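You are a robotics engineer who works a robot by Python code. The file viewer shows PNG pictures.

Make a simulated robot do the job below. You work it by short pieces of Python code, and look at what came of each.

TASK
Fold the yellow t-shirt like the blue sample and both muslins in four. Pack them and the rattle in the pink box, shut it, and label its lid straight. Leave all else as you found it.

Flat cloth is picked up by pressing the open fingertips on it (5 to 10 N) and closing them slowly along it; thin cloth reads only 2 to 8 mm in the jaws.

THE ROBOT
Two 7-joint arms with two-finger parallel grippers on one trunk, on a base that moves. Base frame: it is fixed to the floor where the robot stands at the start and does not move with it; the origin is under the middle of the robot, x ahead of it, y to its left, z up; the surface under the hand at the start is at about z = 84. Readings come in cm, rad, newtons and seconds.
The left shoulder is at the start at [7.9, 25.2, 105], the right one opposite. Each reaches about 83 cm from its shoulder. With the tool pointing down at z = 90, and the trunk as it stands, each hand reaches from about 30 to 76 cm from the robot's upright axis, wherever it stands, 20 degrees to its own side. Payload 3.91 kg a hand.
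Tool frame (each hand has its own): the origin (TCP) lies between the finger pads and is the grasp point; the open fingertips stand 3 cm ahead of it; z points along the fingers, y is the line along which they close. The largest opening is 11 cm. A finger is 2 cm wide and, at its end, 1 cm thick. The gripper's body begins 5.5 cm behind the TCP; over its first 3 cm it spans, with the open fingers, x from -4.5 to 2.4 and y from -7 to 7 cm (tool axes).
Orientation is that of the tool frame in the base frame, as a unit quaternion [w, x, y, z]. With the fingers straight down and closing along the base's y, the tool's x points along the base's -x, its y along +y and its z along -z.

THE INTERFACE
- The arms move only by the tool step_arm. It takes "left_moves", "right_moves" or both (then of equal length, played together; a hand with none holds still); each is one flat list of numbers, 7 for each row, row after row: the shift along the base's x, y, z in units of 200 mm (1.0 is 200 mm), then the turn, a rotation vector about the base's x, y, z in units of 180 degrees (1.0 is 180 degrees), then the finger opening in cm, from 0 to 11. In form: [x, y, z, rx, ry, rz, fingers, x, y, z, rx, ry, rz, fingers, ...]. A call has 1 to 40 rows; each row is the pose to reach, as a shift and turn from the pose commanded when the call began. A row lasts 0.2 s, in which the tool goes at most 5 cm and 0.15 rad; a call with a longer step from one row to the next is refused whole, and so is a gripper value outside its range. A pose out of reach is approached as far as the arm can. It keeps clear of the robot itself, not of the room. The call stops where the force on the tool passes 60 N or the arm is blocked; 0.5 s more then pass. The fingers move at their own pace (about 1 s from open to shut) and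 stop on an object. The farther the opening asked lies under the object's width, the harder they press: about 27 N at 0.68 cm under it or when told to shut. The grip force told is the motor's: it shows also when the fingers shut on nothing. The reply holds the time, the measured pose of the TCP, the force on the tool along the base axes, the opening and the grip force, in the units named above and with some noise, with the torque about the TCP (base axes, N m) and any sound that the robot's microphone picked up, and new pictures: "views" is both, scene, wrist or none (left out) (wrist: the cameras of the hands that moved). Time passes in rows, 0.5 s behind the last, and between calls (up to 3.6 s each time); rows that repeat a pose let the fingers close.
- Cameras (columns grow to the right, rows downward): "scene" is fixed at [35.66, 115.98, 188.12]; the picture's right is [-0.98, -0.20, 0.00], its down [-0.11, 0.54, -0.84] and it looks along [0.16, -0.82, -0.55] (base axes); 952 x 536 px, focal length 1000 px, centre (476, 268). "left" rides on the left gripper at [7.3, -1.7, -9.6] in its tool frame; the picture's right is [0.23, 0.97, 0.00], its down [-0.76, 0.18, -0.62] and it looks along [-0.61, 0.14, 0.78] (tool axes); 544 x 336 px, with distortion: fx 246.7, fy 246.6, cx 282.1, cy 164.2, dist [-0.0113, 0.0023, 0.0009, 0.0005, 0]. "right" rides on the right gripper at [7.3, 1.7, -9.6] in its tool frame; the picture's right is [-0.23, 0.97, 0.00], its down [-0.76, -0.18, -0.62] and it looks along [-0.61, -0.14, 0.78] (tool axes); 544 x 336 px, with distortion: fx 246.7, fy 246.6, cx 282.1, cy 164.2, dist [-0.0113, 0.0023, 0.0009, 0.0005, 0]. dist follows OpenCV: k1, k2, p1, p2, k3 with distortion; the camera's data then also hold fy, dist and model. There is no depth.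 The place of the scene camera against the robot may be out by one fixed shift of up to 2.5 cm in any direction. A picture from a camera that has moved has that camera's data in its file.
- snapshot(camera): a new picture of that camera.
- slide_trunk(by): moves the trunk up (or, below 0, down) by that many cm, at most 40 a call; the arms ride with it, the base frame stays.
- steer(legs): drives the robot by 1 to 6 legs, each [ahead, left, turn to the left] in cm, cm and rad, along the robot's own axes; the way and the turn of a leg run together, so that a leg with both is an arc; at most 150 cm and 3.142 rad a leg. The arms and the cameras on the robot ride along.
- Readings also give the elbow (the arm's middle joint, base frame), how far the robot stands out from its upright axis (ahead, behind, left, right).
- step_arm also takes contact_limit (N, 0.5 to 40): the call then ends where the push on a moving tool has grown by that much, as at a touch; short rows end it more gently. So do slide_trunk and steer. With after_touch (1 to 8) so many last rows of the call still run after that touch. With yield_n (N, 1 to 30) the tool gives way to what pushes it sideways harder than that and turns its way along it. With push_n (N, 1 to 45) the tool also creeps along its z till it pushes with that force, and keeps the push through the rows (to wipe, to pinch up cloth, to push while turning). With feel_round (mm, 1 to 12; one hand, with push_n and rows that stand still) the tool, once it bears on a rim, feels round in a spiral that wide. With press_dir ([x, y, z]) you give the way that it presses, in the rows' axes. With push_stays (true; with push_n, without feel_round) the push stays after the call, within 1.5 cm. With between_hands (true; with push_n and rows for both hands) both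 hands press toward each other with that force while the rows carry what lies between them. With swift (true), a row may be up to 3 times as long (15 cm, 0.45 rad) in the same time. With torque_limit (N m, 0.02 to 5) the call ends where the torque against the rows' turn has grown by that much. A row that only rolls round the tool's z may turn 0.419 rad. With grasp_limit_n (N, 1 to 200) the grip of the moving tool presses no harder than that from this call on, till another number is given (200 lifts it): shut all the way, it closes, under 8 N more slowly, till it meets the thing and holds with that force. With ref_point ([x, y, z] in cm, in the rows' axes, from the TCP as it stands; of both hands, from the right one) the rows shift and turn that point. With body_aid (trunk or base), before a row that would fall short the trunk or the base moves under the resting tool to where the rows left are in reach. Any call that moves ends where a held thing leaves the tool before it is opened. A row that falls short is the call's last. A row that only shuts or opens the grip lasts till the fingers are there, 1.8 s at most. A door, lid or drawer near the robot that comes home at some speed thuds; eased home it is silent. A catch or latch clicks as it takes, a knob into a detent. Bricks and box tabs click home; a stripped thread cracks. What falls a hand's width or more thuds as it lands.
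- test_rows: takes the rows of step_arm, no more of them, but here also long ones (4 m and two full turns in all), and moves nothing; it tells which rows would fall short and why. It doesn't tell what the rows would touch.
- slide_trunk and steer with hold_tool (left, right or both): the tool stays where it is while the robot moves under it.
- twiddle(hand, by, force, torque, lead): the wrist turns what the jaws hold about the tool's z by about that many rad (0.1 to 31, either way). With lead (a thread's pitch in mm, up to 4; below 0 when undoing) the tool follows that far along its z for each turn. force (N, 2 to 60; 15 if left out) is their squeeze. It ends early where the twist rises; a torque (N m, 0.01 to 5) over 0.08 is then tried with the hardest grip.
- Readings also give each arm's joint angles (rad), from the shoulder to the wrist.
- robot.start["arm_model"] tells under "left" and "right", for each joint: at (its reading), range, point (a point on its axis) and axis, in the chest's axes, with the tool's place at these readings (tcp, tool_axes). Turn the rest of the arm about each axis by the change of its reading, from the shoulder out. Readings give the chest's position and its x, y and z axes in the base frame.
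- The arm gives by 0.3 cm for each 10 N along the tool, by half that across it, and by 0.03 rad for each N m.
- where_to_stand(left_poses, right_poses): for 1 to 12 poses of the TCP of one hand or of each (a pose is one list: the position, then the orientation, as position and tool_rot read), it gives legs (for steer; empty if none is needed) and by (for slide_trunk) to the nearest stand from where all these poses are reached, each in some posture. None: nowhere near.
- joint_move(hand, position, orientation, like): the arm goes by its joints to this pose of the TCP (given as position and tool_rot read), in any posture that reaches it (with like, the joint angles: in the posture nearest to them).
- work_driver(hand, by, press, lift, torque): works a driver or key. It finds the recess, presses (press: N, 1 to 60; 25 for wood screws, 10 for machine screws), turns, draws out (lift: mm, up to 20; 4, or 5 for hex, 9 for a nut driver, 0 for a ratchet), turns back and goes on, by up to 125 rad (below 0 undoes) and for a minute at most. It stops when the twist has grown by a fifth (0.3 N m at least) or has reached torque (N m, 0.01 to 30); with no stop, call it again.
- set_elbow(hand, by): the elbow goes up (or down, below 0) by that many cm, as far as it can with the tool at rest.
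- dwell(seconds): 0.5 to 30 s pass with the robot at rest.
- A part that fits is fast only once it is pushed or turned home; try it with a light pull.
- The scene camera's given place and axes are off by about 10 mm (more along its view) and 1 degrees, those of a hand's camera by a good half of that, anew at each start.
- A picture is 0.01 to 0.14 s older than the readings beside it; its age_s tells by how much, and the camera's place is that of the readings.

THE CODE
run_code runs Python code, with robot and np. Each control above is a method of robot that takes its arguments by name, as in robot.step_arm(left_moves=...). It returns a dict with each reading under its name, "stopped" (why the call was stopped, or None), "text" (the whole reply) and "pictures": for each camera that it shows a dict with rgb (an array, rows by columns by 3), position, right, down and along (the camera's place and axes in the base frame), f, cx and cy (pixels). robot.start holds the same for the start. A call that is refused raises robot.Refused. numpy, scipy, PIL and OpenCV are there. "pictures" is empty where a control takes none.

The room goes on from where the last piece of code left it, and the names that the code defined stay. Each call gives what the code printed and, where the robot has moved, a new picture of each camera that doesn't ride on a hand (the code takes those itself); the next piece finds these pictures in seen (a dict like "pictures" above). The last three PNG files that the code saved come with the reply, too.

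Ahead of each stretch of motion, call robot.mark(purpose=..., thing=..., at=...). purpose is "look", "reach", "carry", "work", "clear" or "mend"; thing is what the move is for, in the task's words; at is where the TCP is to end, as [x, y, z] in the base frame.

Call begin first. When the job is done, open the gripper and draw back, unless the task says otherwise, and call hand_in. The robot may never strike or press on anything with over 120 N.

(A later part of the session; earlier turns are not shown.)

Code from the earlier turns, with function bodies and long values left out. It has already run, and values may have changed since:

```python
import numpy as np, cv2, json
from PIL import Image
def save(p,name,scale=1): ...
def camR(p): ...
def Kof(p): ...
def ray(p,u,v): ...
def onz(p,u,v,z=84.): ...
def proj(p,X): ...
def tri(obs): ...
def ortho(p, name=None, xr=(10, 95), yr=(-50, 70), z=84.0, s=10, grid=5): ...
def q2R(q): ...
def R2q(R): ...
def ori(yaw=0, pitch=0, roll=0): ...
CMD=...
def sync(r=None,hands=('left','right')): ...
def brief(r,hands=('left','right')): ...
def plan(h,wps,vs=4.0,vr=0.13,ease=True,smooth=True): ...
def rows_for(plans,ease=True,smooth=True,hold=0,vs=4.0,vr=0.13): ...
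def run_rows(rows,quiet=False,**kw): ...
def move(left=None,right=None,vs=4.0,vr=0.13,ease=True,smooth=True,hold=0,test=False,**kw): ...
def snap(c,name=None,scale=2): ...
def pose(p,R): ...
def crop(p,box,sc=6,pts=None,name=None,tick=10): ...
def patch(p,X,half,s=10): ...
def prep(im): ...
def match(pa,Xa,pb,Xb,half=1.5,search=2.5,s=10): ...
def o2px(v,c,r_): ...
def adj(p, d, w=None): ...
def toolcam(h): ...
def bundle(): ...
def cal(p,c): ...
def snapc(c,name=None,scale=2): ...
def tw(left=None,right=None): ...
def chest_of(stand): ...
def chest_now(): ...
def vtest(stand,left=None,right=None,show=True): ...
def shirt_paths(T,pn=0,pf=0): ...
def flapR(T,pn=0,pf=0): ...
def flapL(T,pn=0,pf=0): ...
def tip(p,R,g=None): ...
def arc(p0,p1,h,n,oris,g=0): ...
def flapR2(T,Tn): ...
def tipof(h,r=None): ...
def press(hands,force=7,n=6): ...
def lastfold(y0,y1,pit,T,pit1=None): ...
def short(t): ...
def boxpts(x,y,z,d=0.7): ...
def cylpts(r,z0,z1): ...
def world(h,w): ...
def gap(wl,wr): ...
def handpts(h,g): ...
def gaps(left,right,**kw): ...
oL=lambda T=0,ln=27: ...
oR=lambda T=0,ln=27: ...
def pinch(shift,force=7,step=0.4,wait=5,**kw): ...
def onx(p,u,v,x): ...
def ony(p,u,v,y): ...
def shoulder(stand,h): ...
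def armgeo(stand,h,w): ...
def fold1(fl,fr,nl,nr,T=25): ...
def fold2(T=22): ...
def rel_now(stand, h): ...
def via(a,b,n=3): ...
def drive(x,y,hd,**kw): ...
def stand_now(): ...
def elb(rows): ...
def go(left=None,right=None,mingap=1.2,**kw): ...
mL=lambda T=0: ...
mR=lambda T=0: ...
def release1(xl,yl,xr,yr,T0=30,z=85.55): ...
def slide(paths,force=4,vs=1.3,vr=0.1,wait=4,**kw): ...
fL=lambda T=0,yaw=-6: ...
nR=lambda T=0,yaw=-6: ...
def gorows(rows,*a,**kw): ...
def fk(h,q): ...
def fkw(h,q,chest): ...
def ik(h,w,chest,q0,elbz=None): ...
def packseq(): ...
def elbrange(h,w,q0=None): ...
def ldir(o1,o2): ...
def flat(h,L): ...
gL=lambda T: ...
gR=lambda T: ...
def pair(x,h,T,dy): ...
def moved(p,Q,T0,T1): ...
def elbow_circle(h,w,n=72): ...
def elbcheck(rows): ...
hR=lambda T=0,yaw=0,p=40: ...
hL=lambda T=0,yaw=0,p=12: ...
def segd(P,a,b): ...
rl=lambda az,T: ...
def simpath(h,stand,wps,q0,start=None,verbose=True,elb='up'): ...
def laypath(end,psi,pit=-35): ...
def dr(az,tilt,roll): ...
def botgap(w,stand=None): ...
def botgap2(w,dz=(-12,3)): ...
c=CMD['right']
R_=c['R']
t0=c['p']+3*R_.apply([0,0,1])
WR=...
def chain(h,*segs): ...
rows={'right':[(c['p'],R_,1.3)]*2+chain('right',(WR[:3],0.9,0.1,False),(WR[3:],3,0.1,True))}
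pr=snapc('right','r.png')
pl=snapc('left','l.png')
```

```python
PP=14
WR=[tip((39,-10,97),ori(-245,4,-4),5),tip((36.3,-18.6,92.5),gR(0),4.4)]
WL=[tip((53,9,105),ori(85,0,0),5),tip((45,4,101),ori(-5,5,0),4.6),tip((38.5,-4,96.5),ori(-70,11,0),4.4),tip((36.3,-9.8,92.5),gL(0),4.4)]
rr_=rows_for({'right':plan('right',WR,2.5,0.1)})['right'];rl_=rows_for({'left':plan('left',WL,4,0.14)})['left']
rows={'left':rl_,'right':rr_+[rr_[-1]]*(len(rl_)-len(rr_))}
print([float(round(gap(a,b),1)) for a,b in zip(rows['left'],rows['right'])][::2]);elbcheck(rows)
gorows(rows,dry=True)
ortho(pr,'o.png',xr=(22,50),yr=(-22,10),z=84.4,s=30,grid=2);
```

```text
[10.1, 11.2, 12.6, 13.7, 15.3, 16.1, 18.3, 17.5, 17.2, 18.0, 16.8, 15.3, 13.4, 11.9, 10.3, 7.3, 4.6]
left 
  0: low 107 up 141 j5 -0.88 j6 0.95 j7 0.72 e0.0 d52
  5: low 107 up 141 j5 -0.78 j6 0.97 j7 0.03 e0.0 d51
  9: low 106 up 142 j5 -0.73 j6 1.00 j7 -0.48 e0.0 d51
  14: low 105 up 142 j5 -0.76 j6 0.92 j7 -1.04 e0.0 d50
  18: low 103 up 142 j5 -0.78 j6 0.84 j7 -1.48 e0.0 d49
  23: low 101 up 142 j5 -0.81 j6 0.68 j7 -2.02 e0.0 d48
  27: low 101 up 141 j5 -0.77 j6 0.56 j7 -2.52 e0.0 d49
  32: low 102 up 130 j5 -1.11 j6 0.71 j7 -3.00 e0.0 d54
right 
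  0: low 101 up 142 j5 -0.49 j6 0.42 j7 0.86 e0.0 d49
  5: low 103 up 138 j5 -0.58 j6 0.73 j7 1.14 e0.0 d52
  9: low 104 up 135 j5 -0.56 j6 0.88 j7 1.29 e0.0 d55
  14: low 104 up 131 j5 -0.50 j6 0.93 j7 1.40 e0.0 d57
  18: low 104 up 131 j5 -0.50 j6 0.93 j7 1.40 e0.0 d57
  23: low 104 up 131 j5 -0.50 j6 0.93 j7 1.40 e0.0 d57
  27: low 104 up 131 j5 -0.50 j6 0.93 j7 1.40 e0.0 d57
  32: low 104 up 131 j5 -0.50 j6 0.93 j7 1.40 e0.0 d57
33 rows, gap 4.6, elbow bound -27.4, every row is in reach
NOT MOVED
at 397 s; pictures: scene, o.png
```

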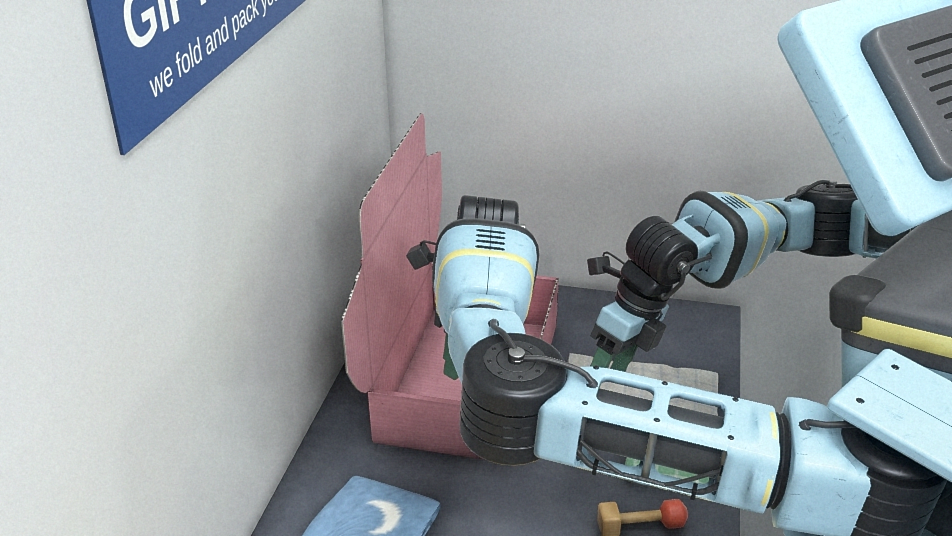

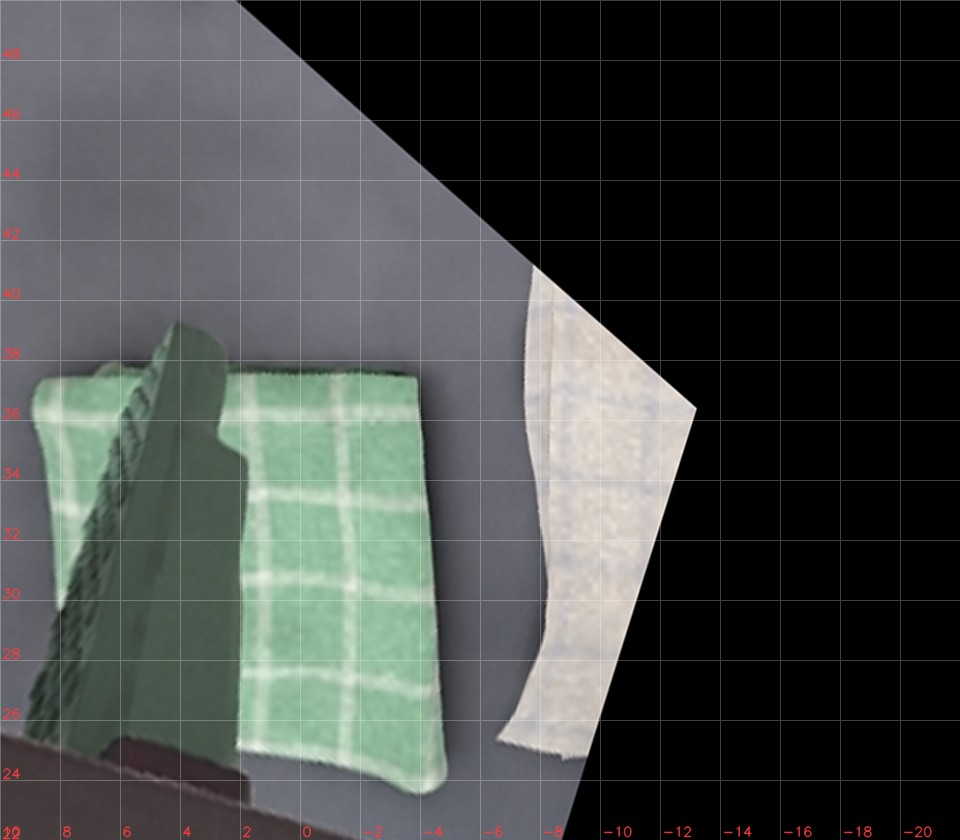

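```python
GRN_R=pr
robot.mark(purpose='reach',thing='grey muslin',at=[float(v) for v in WL[-1][0]])
WL[-1]=tip((36.5,-8.6,89.5),gL(0),4.4);WR[-1]=tip((36.5,-18.2,89.5),gR(0),4.4)
rr_=rows_for({'right':plan('right',WR,2.5,0.1)})['right'];rl_=rows_for({'left':plan('left',WL,4,0.14)})['left']
rows={'left':rl_,'right':rr_+[rr_[-1]]*(len(rl_)-len(rr_))}
r=gorows(rows)
pr=snapc('right','r.png'); pl=snapc('left','l.png')
Image.fromarray(np.hstack([ortho(p,None,xr=(22,51),yr=(-24,-4),z=84.4,s=32,grid=2) for p in(pl,pr)])).save('o.png')
```

```text
33 rows, gap 5.4, elbow bound -26.9, every row is in reach
t 404.3 stopped: None
  left p [36.5, -7.88, 92.39] z [-0.02 -0.24 -0.97] y [ 1.   -0.09  0.01] F [0.0, -0.1, 0.2] w 4.6 gf 0.0 elb [42.8, 26.2, 117.5]
  right p [36.43, -18.91, 92.41] z [ 0.02  0.24 -0.97] y [-1.    0.07 -0.  ] F [-0.5, 0.0, 0.0] w 4.55 gf 0.1 elb [5.31, -22.79, 112.52]
  > left joints allow a turn about the tool's z of: [0.0, -6.283]
  > right joints allow a turn about the tool's z of: [1.222, -4.712]
  > stops so far: 1
at 404 s; pictures: scene, r.png, l.png, o.png
```

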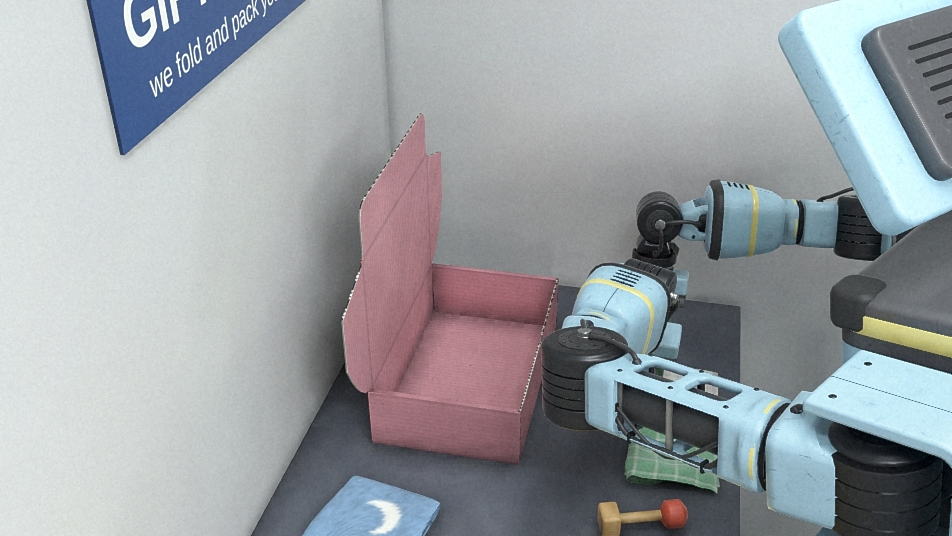

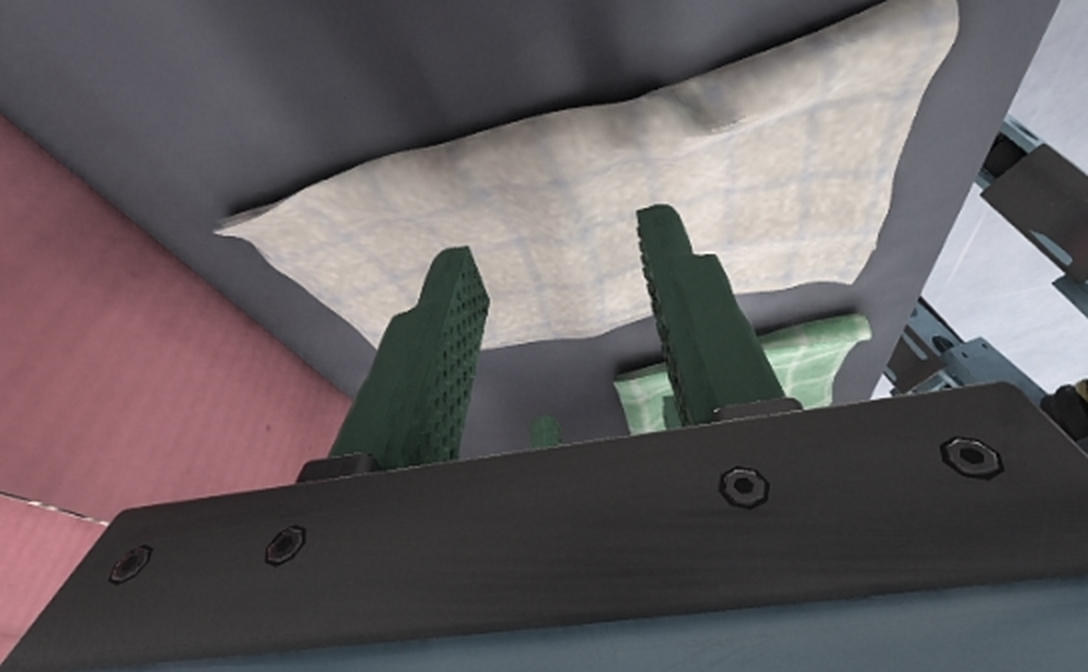

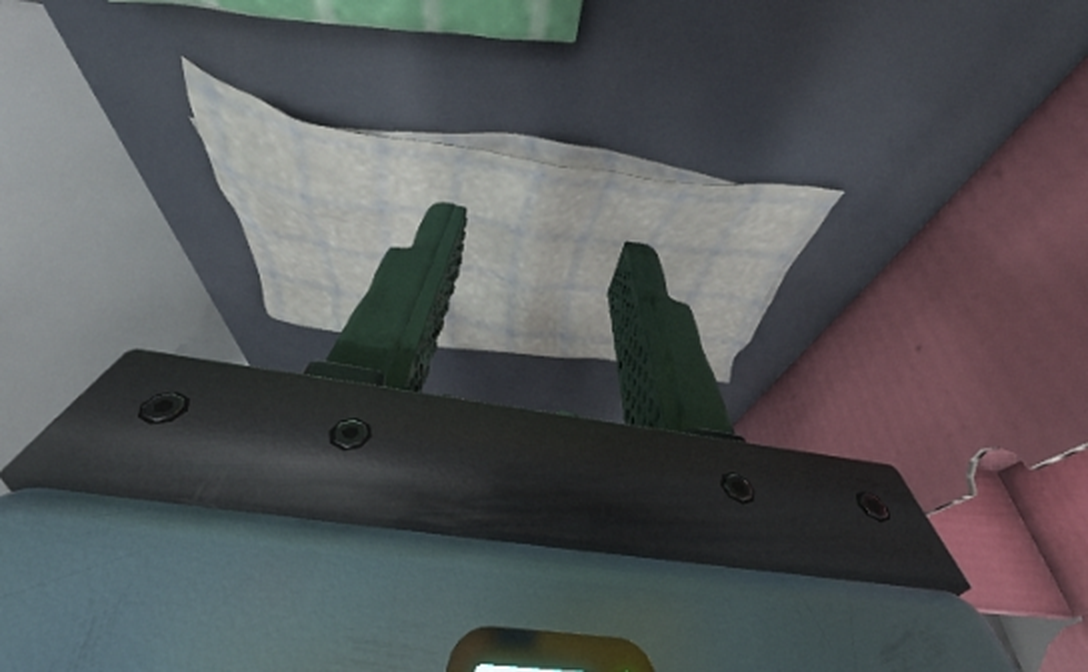

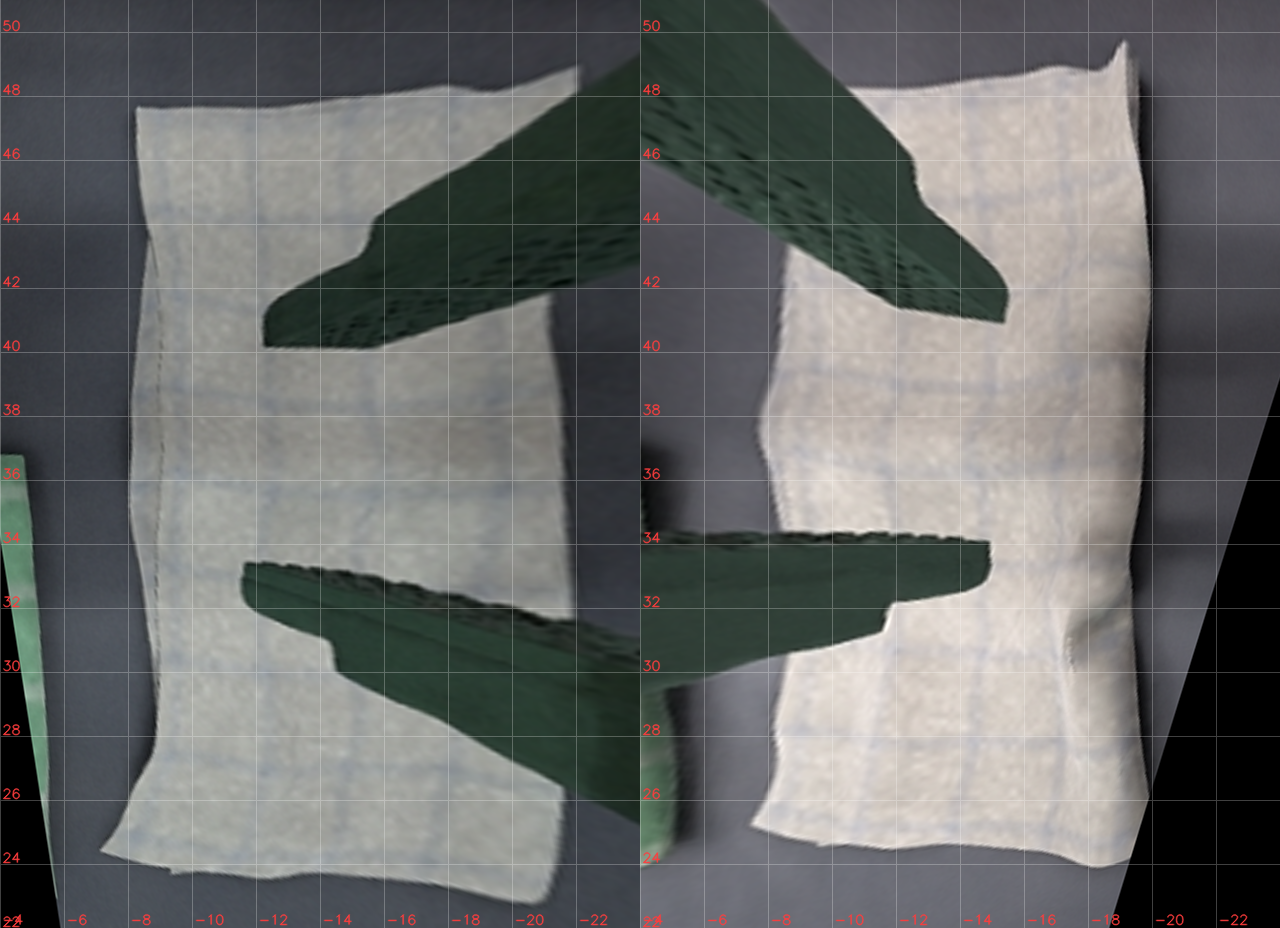

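```python
RL0=ori(-92,14,0);RR0=ori(-272,14,0)
r=go(left=[tip((35.8,-9.45,84.95),RL0,4.4)],right=[tip((36.4,-17.6,85.0),RR0,4.4)],vs=1.5)
pl=snapc('left','l.png');crop(pl,(190,60,350,170),6,name='c1.png')
print(tipof('left'),tipof('right'))
```

```text
5 rows, gap 4.0, elbow bound -26.7, every row is in reach
t 405.9 stopped: None
  left p [35.79, -8.73, 87.87] z [-0.01 -0.24 -0.97] y [ 1.   -0.03  0.  ] F [-0.2, -0.1, 0.1] w 4.6 gf 0.0 elb [41.2, 24.99, 115.01]
  right p [36.36, -18.25, 87.86] z [ 0.    0.24 -0.97] y [-1.    0.03  0.  ] F [-0.3, -0.1, 0.1] w 4.25 gf 0.0 elb [5.79, -21.5, 110.7]
  > left joints allow a turn about the tool's z of: [0.175, -6.283]
  > right joints allow a turn about the tool's z of: [1.396, -4.538]
  > stops so far: 1
[35.76934319 -9.44564695 84.95668183] [ 36.37096679 -17.51731382  84.95086771]
at 406 s; pictures: scene, l.png, c1.png
```

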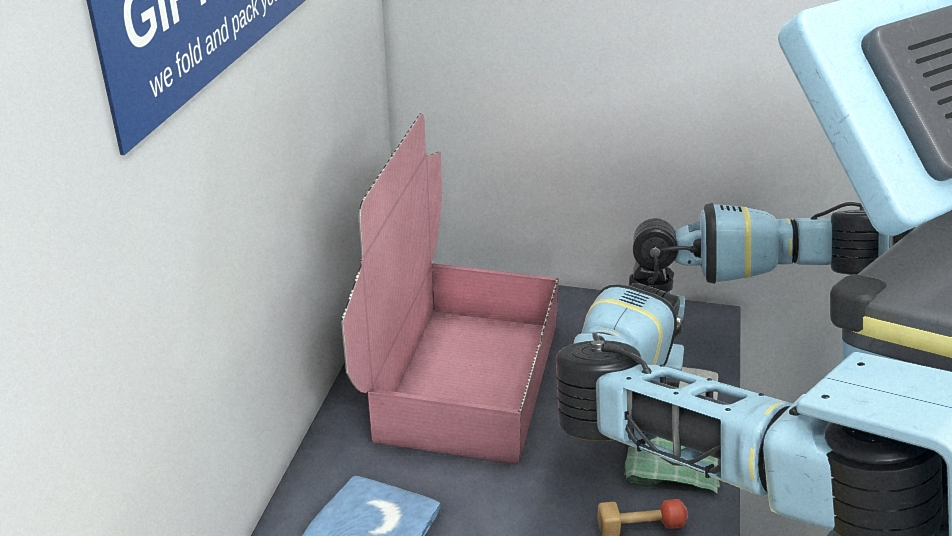

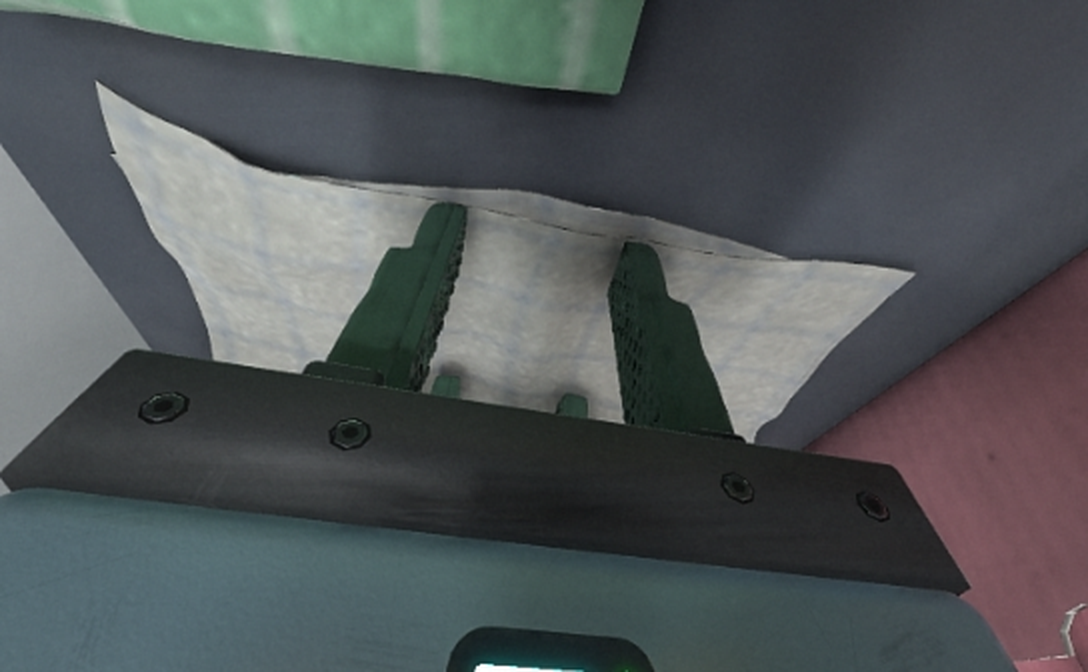

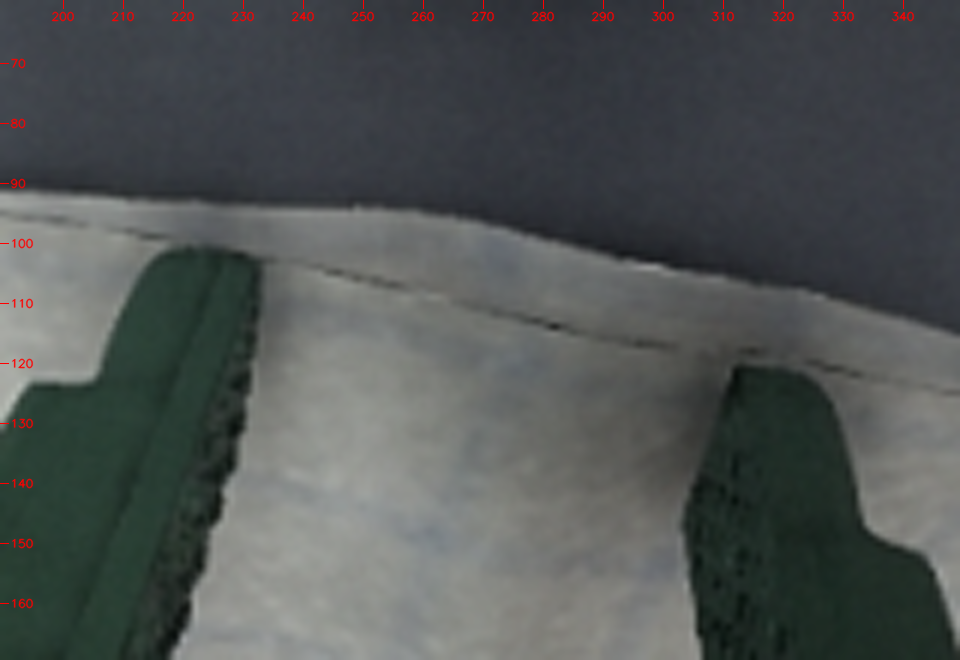

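```python
robot.mark(purpose='work',thing='grey muslin',at=[35.8,-8.5,87.5])
r=go(left=[tip((35.8,-9.25,84.75),RL0,4.6)],right=[tip((36.4,-17.6,84.8),RR0,4.25)],vs=1.5,quiet=True)
CMD['left']['g']=4.6
r=pinch({'left':0,'right':0},force=7,press_dir=[0,0,-1])
pr=snapc('right','r.png'); pl=snapc('left','l.png')
```

```text
1 rows, gap 4.2, elbow bound -25.8, every row is in reach
t 415.8 stopped: None
  left p [35.77, -8.54, 87.53] z [-0.   -0.25 -0.97] y [ 1.   -0.04  0.01] F [-0.8, -0.2, 7.2] w 0.78 gf 17.5 elb [41.3, 25.21, 114.81]
  right p [36.44, -18.25, 87.45] z [ 0.01  0.24 -0.97] y [-1.    0.03 -0.  ] F [-0.6, 1.4, 6.6] w 0.42 gf 8.5 elb [5.77, -21.38, 110.5]
  > left joints allow a turn about the tool's z of: [0.175, -6.283]
  > right joints allow a turn about the tool's z of: [1.396, -4.538]
  > stops so far: 1
left tip [35.76 -9.28 84.62]
right tip [ 36.48 -17.53  84.54]
at 416 s; pictures: scene, r.png, l.png
```

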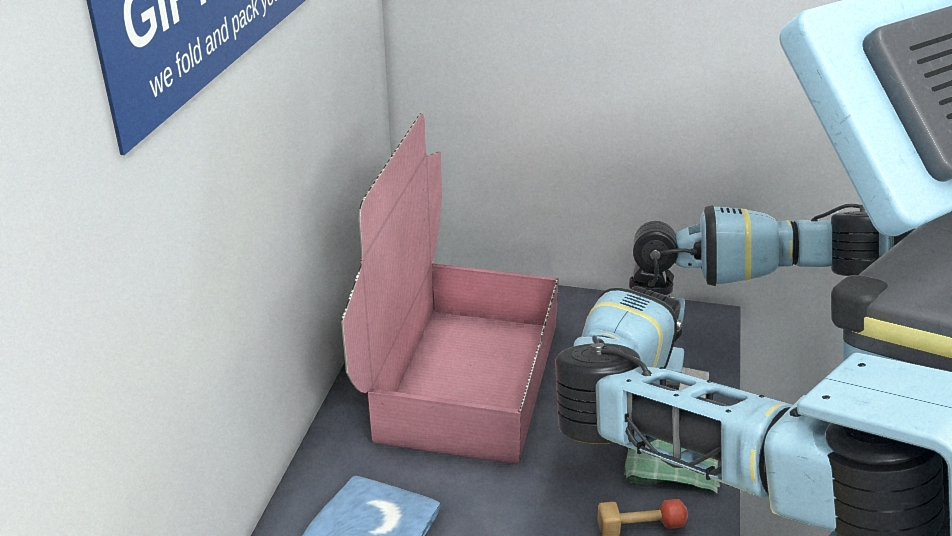

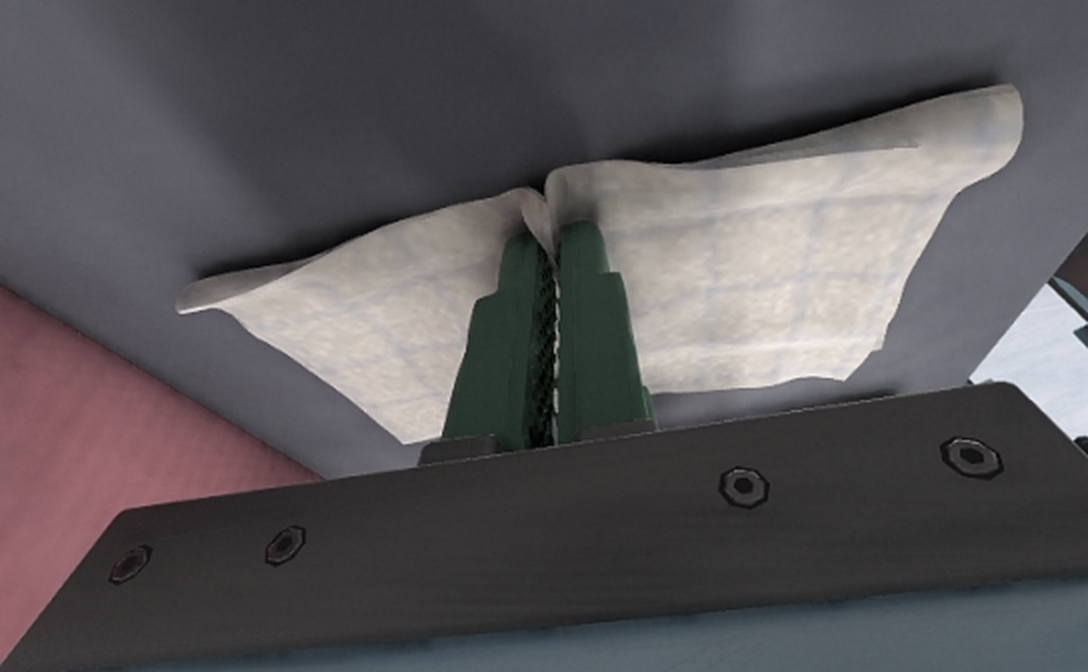

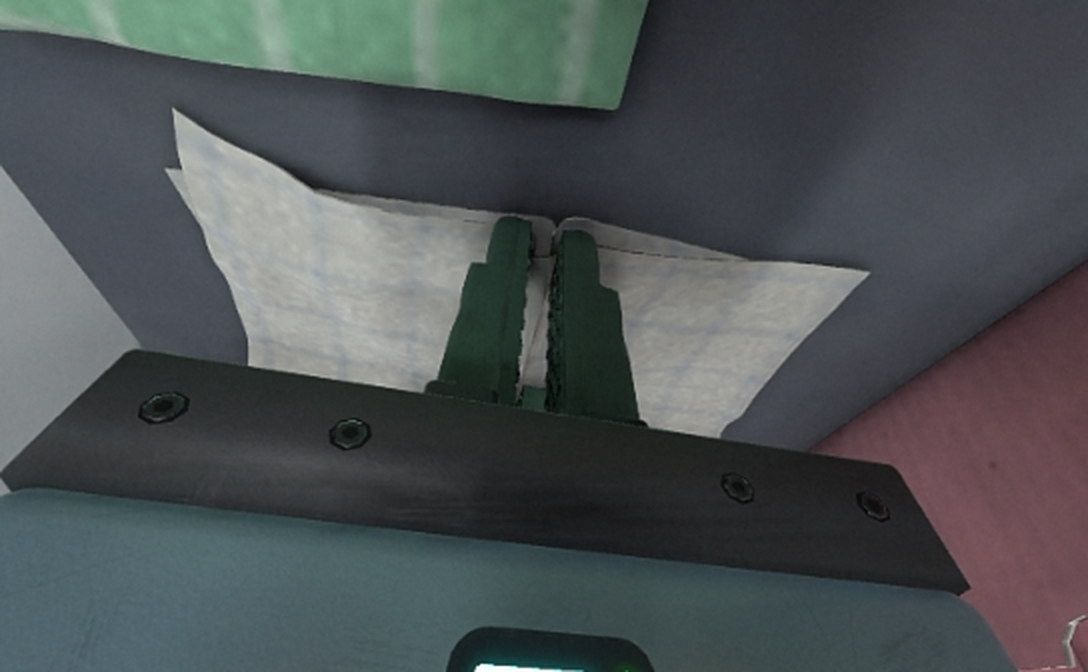

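```python
crop(pl,(235,90,320,210),9,name='c1.png');crop(pr,(235,70,320,230),6,name='c2.png')
```

```text
at 416 s; pictures: c1.png, c2.png
```

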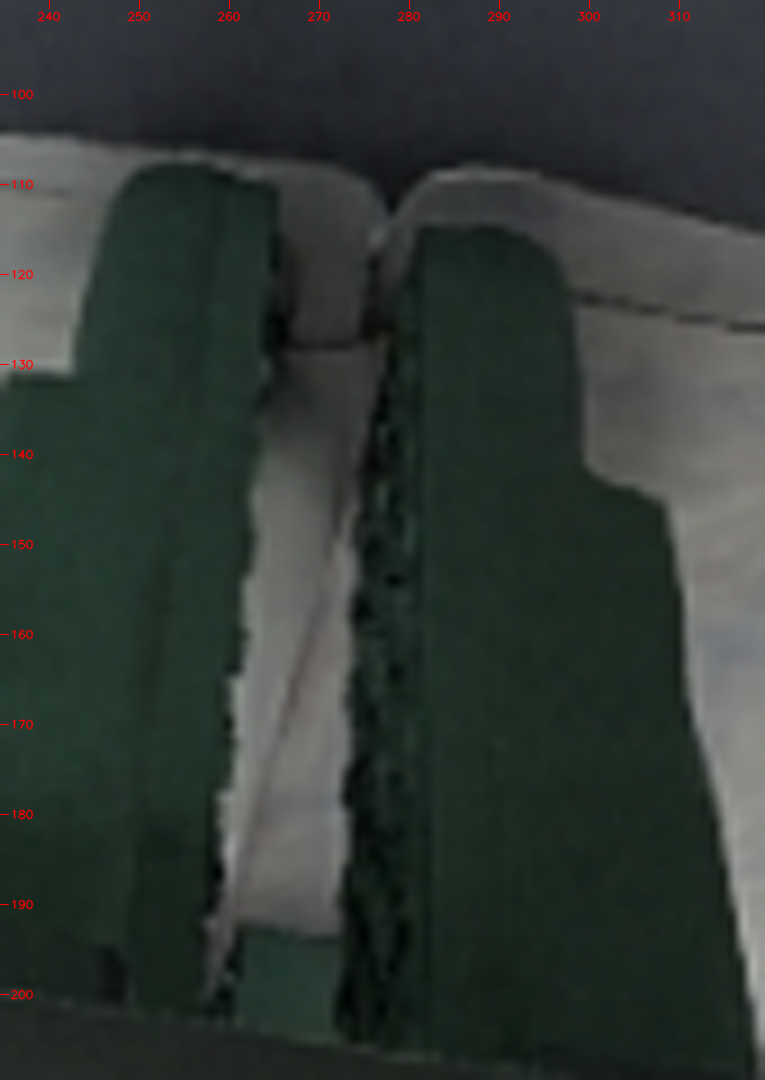

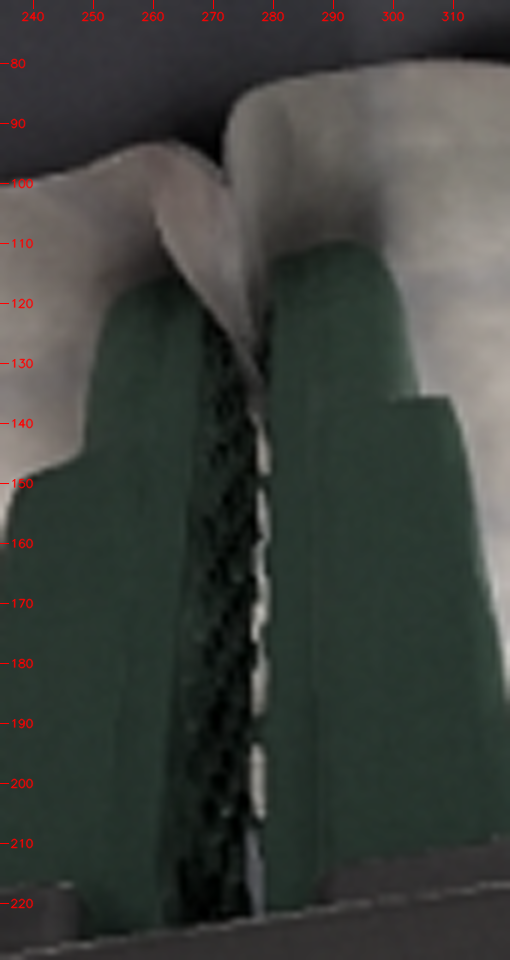

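```python
r=go(left=[tip((35.9,-9.28,89),RL0,0)],right=[tip((36.6,-17.53,88.9),RR0,0)],vs=1.0)
pr=snapc('right','r.png'); pl=snapc('left','l.png')
```

```text
6 rows, gap 4.1, elbow bound -26.5, every row is in reach
t 418.1 stopped: None
  left p [35.97, -8.57, 91.6] z [-0.01 -0.24 -0.97] y [ 1.   -0.04 -0.  ] F [-0.2, -0.6, 0.1] w 0.7 gf 15.1 elb [42.19, 25.42, 117.0]
  right p [36.49, -18.28, 91.37] z [ 0.01  0.24 -0.97] y [-1.    0.03 -0.  ] F [-0.2, 0.3, -0.3] w 0.3 gf 4.0 elb [5.5, -22.4, 112.09]
  > left joints allow a turn about the tool's z of: [0.175, -6.283]
  > right joints allow a turn about the tool's z of: [1.396, -4.538]
  > stops so far: 1
at 418 s; pictures: scene, r.png, l.png
```

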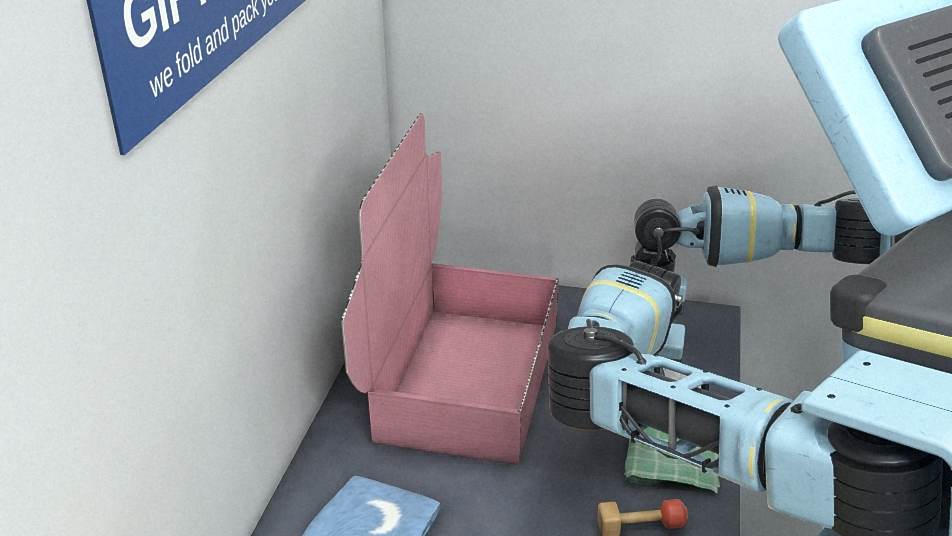

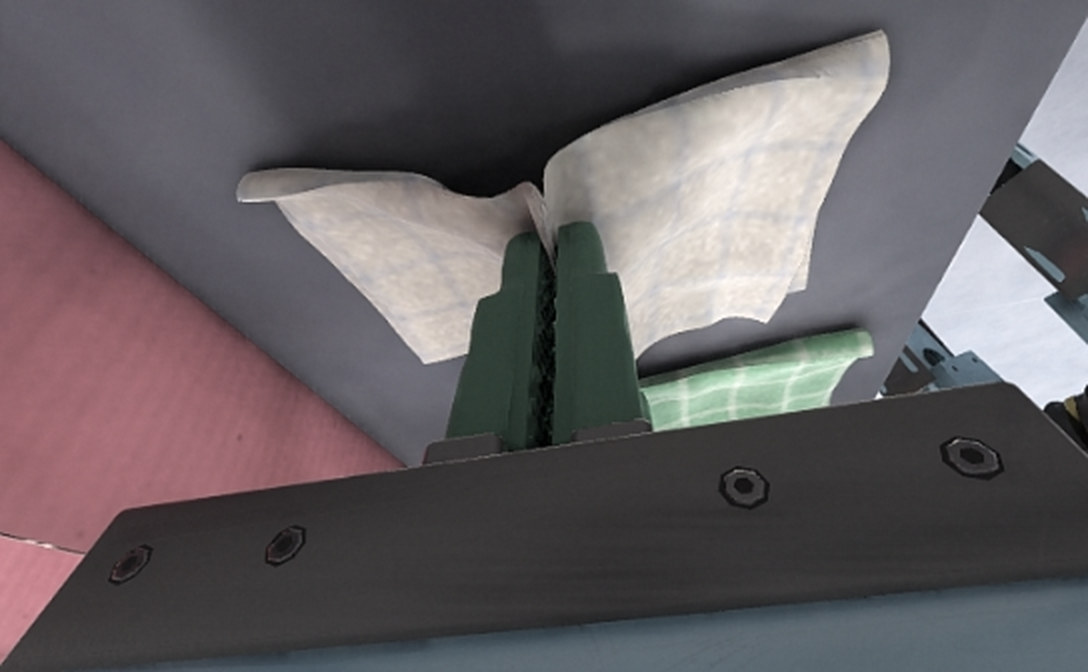

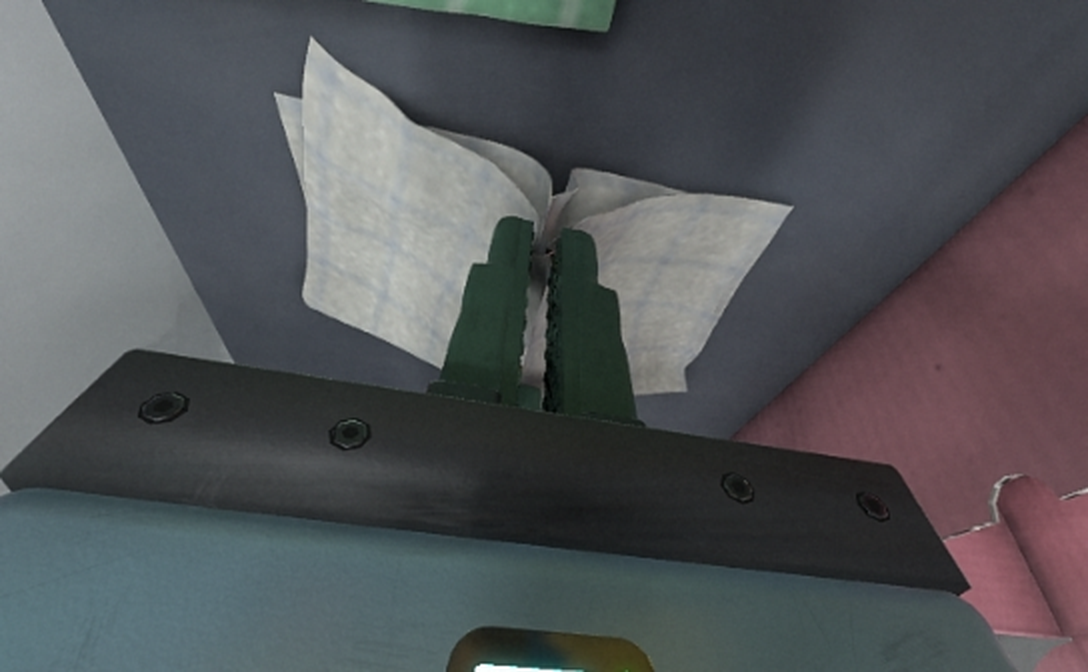

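```python
crop(pl,(200,55,360,150),8,name='c1.png');ps=snapc('scene');crop(ps,(580,330,740,470),6,name='c2.png')
for uv in[(287.5,94),(286,84),(275,100)]:print(np.round(ony(pl,*uv,-8.2),1))
```

```text
[36.8 -8.2 86.8]
[36.6 -8.2 85.8]
[36.1 -8.2 87.6]
at 418 s; pictures: c1.png, c2.png
```

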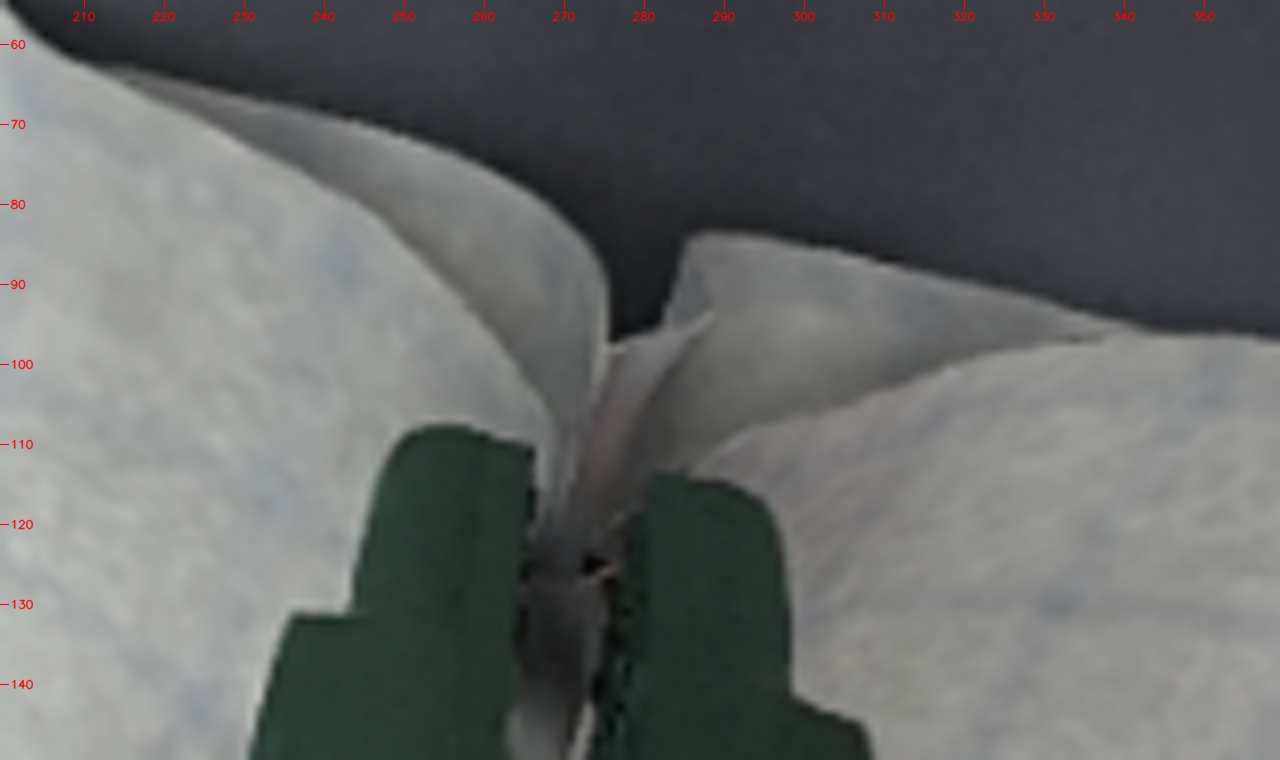

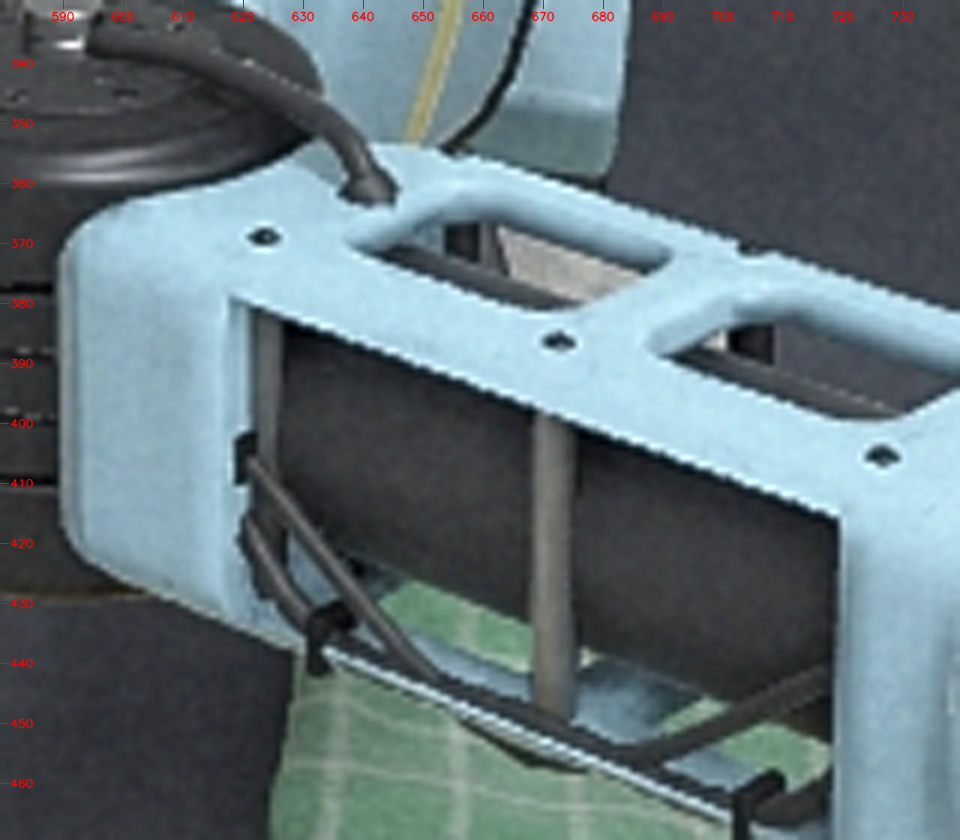

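```python
robot.mark(purpose='mend',thing='grey muslin',at=[36.2,-9.2,88.6])
c=CMD['left']
rows={'left':[(c['p'],c['R'],1.6),(c['p'],c['R'],2.4)]+chain('left',([tip((36.15,-9.6,87.6),RL0,3.2),tip((36.2,-9.9,85.6),RL0,3.2)],0.8,0.1,False))}
rows['left']=[(p,R,max(g,2.6)) if i>1 else (p,R,g) for i,(p,R,g) in enumerate(rows['left'])]
r=gorows(rows)
pl=snapc('left','l.png');crop(pl,(200,70,360,200),7,name='c1.png');
```

```text
7 rows, gap 4.0, elbow bound -26.5, every row is in reach
t 420.4 stopped: None
  left p [36.22, -9.14, 88.13] z [-0.01 -0.24 -0.97] y [ 1.   -0.03 -0.  ] F [0.1, -0.6, 0.0] w 3.23 gf 0.0 elb [40.99, 24.69, 115.11]
  > left joints allow a turn about the tool's z of: [0.0, -6.283]
  > stops so far: 1
at 420 s; pictures: scene, l.png, c1.png
```

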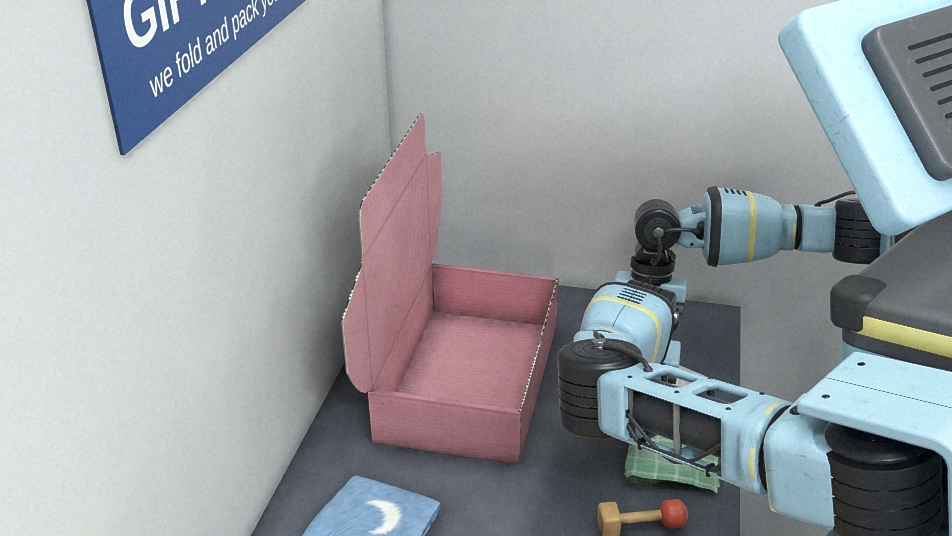

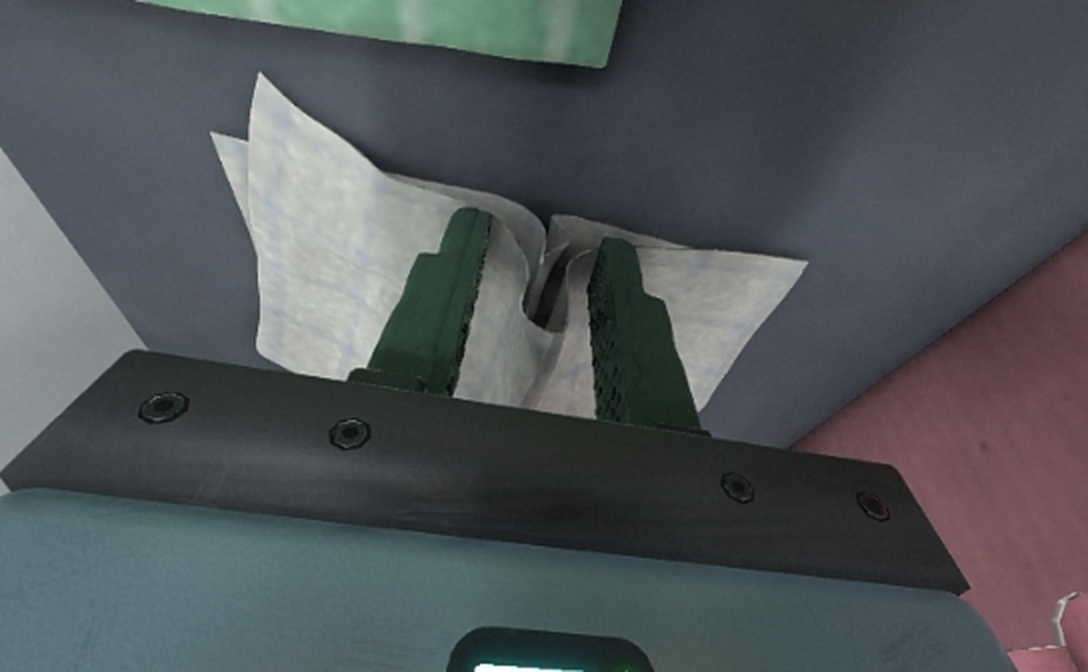

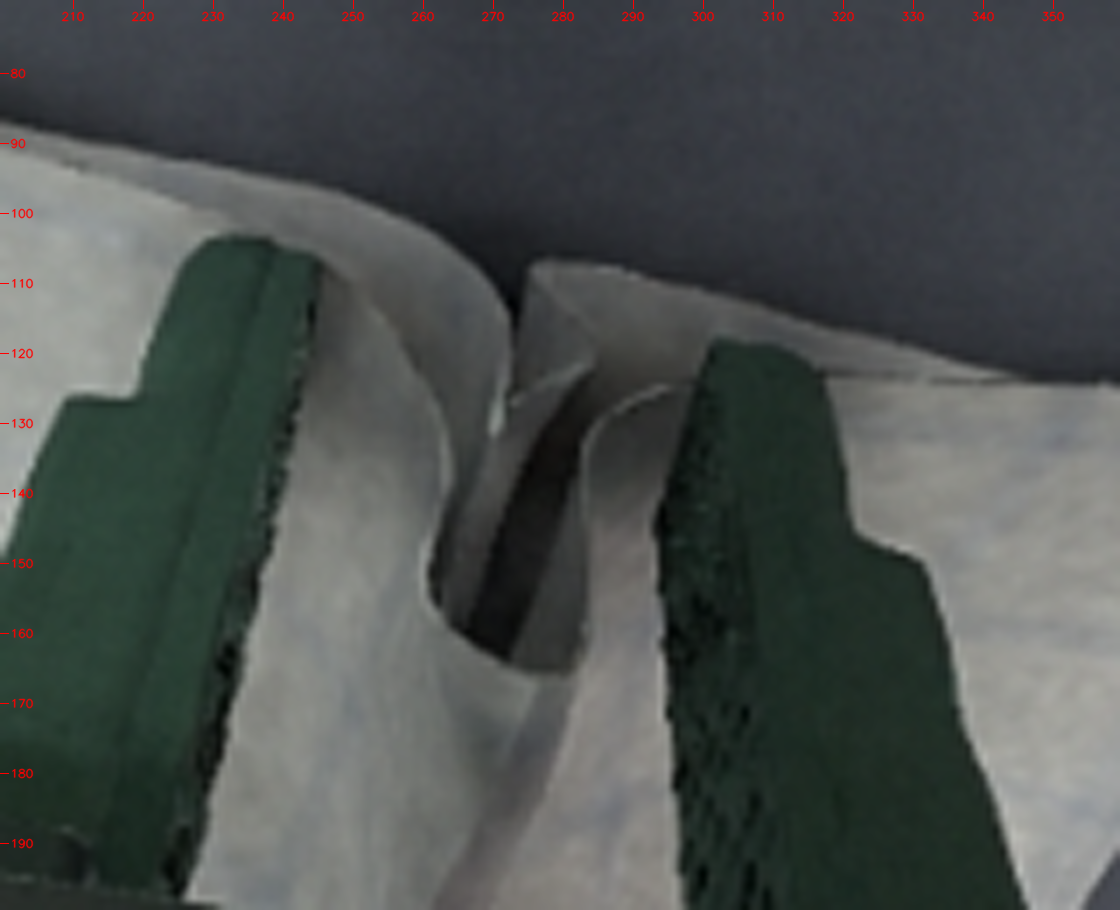

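```python
r=go(left=[tip((36.2,-9.9,87.6),RL0,3.2)],right=[tip((36.6,-17.53,91.9),RR0,0)],vs=0.9)
pl=snapc('left','l.png');crop(pl,(200,70,360,200),7,name='c1.png');print(tipof('left'),tipof('right'))
```

```text
5 rows, gap 4.2, elbow bound -27.0, every row is in reach
t 421.9 stopped: None
  left p [36.23, -9.11, 90.14] z [-0.01 -0.24 -0.97] y [ 1.   -0.03 -0.  ] F [-0.2, 0.0, 0.1] w 3.23 gf 0.0 elb [41.6, 24.91, 116.2]
  right p [36.47, -18.31, 94.28] z [ 0.01  0.24 -0.97] y [-1.    0.03 -0.  ] F [-0.4, -0.1, -0.3] w 0.3 gf 4.3 elb [5.39, -23.1, 113.31]
  > left joints allow a turn about the tool's z of: [0.0, -6.283]
  > right joints allow a turn about the tool's z of: [1.222, -4.712]
  > stops so far: 1
[36.1997182  -9.82969196 87.22776263] [ 36.498725   -17.58579861  91.36886496]
at 422 s; pictures: scene, l.png, c1.png
```

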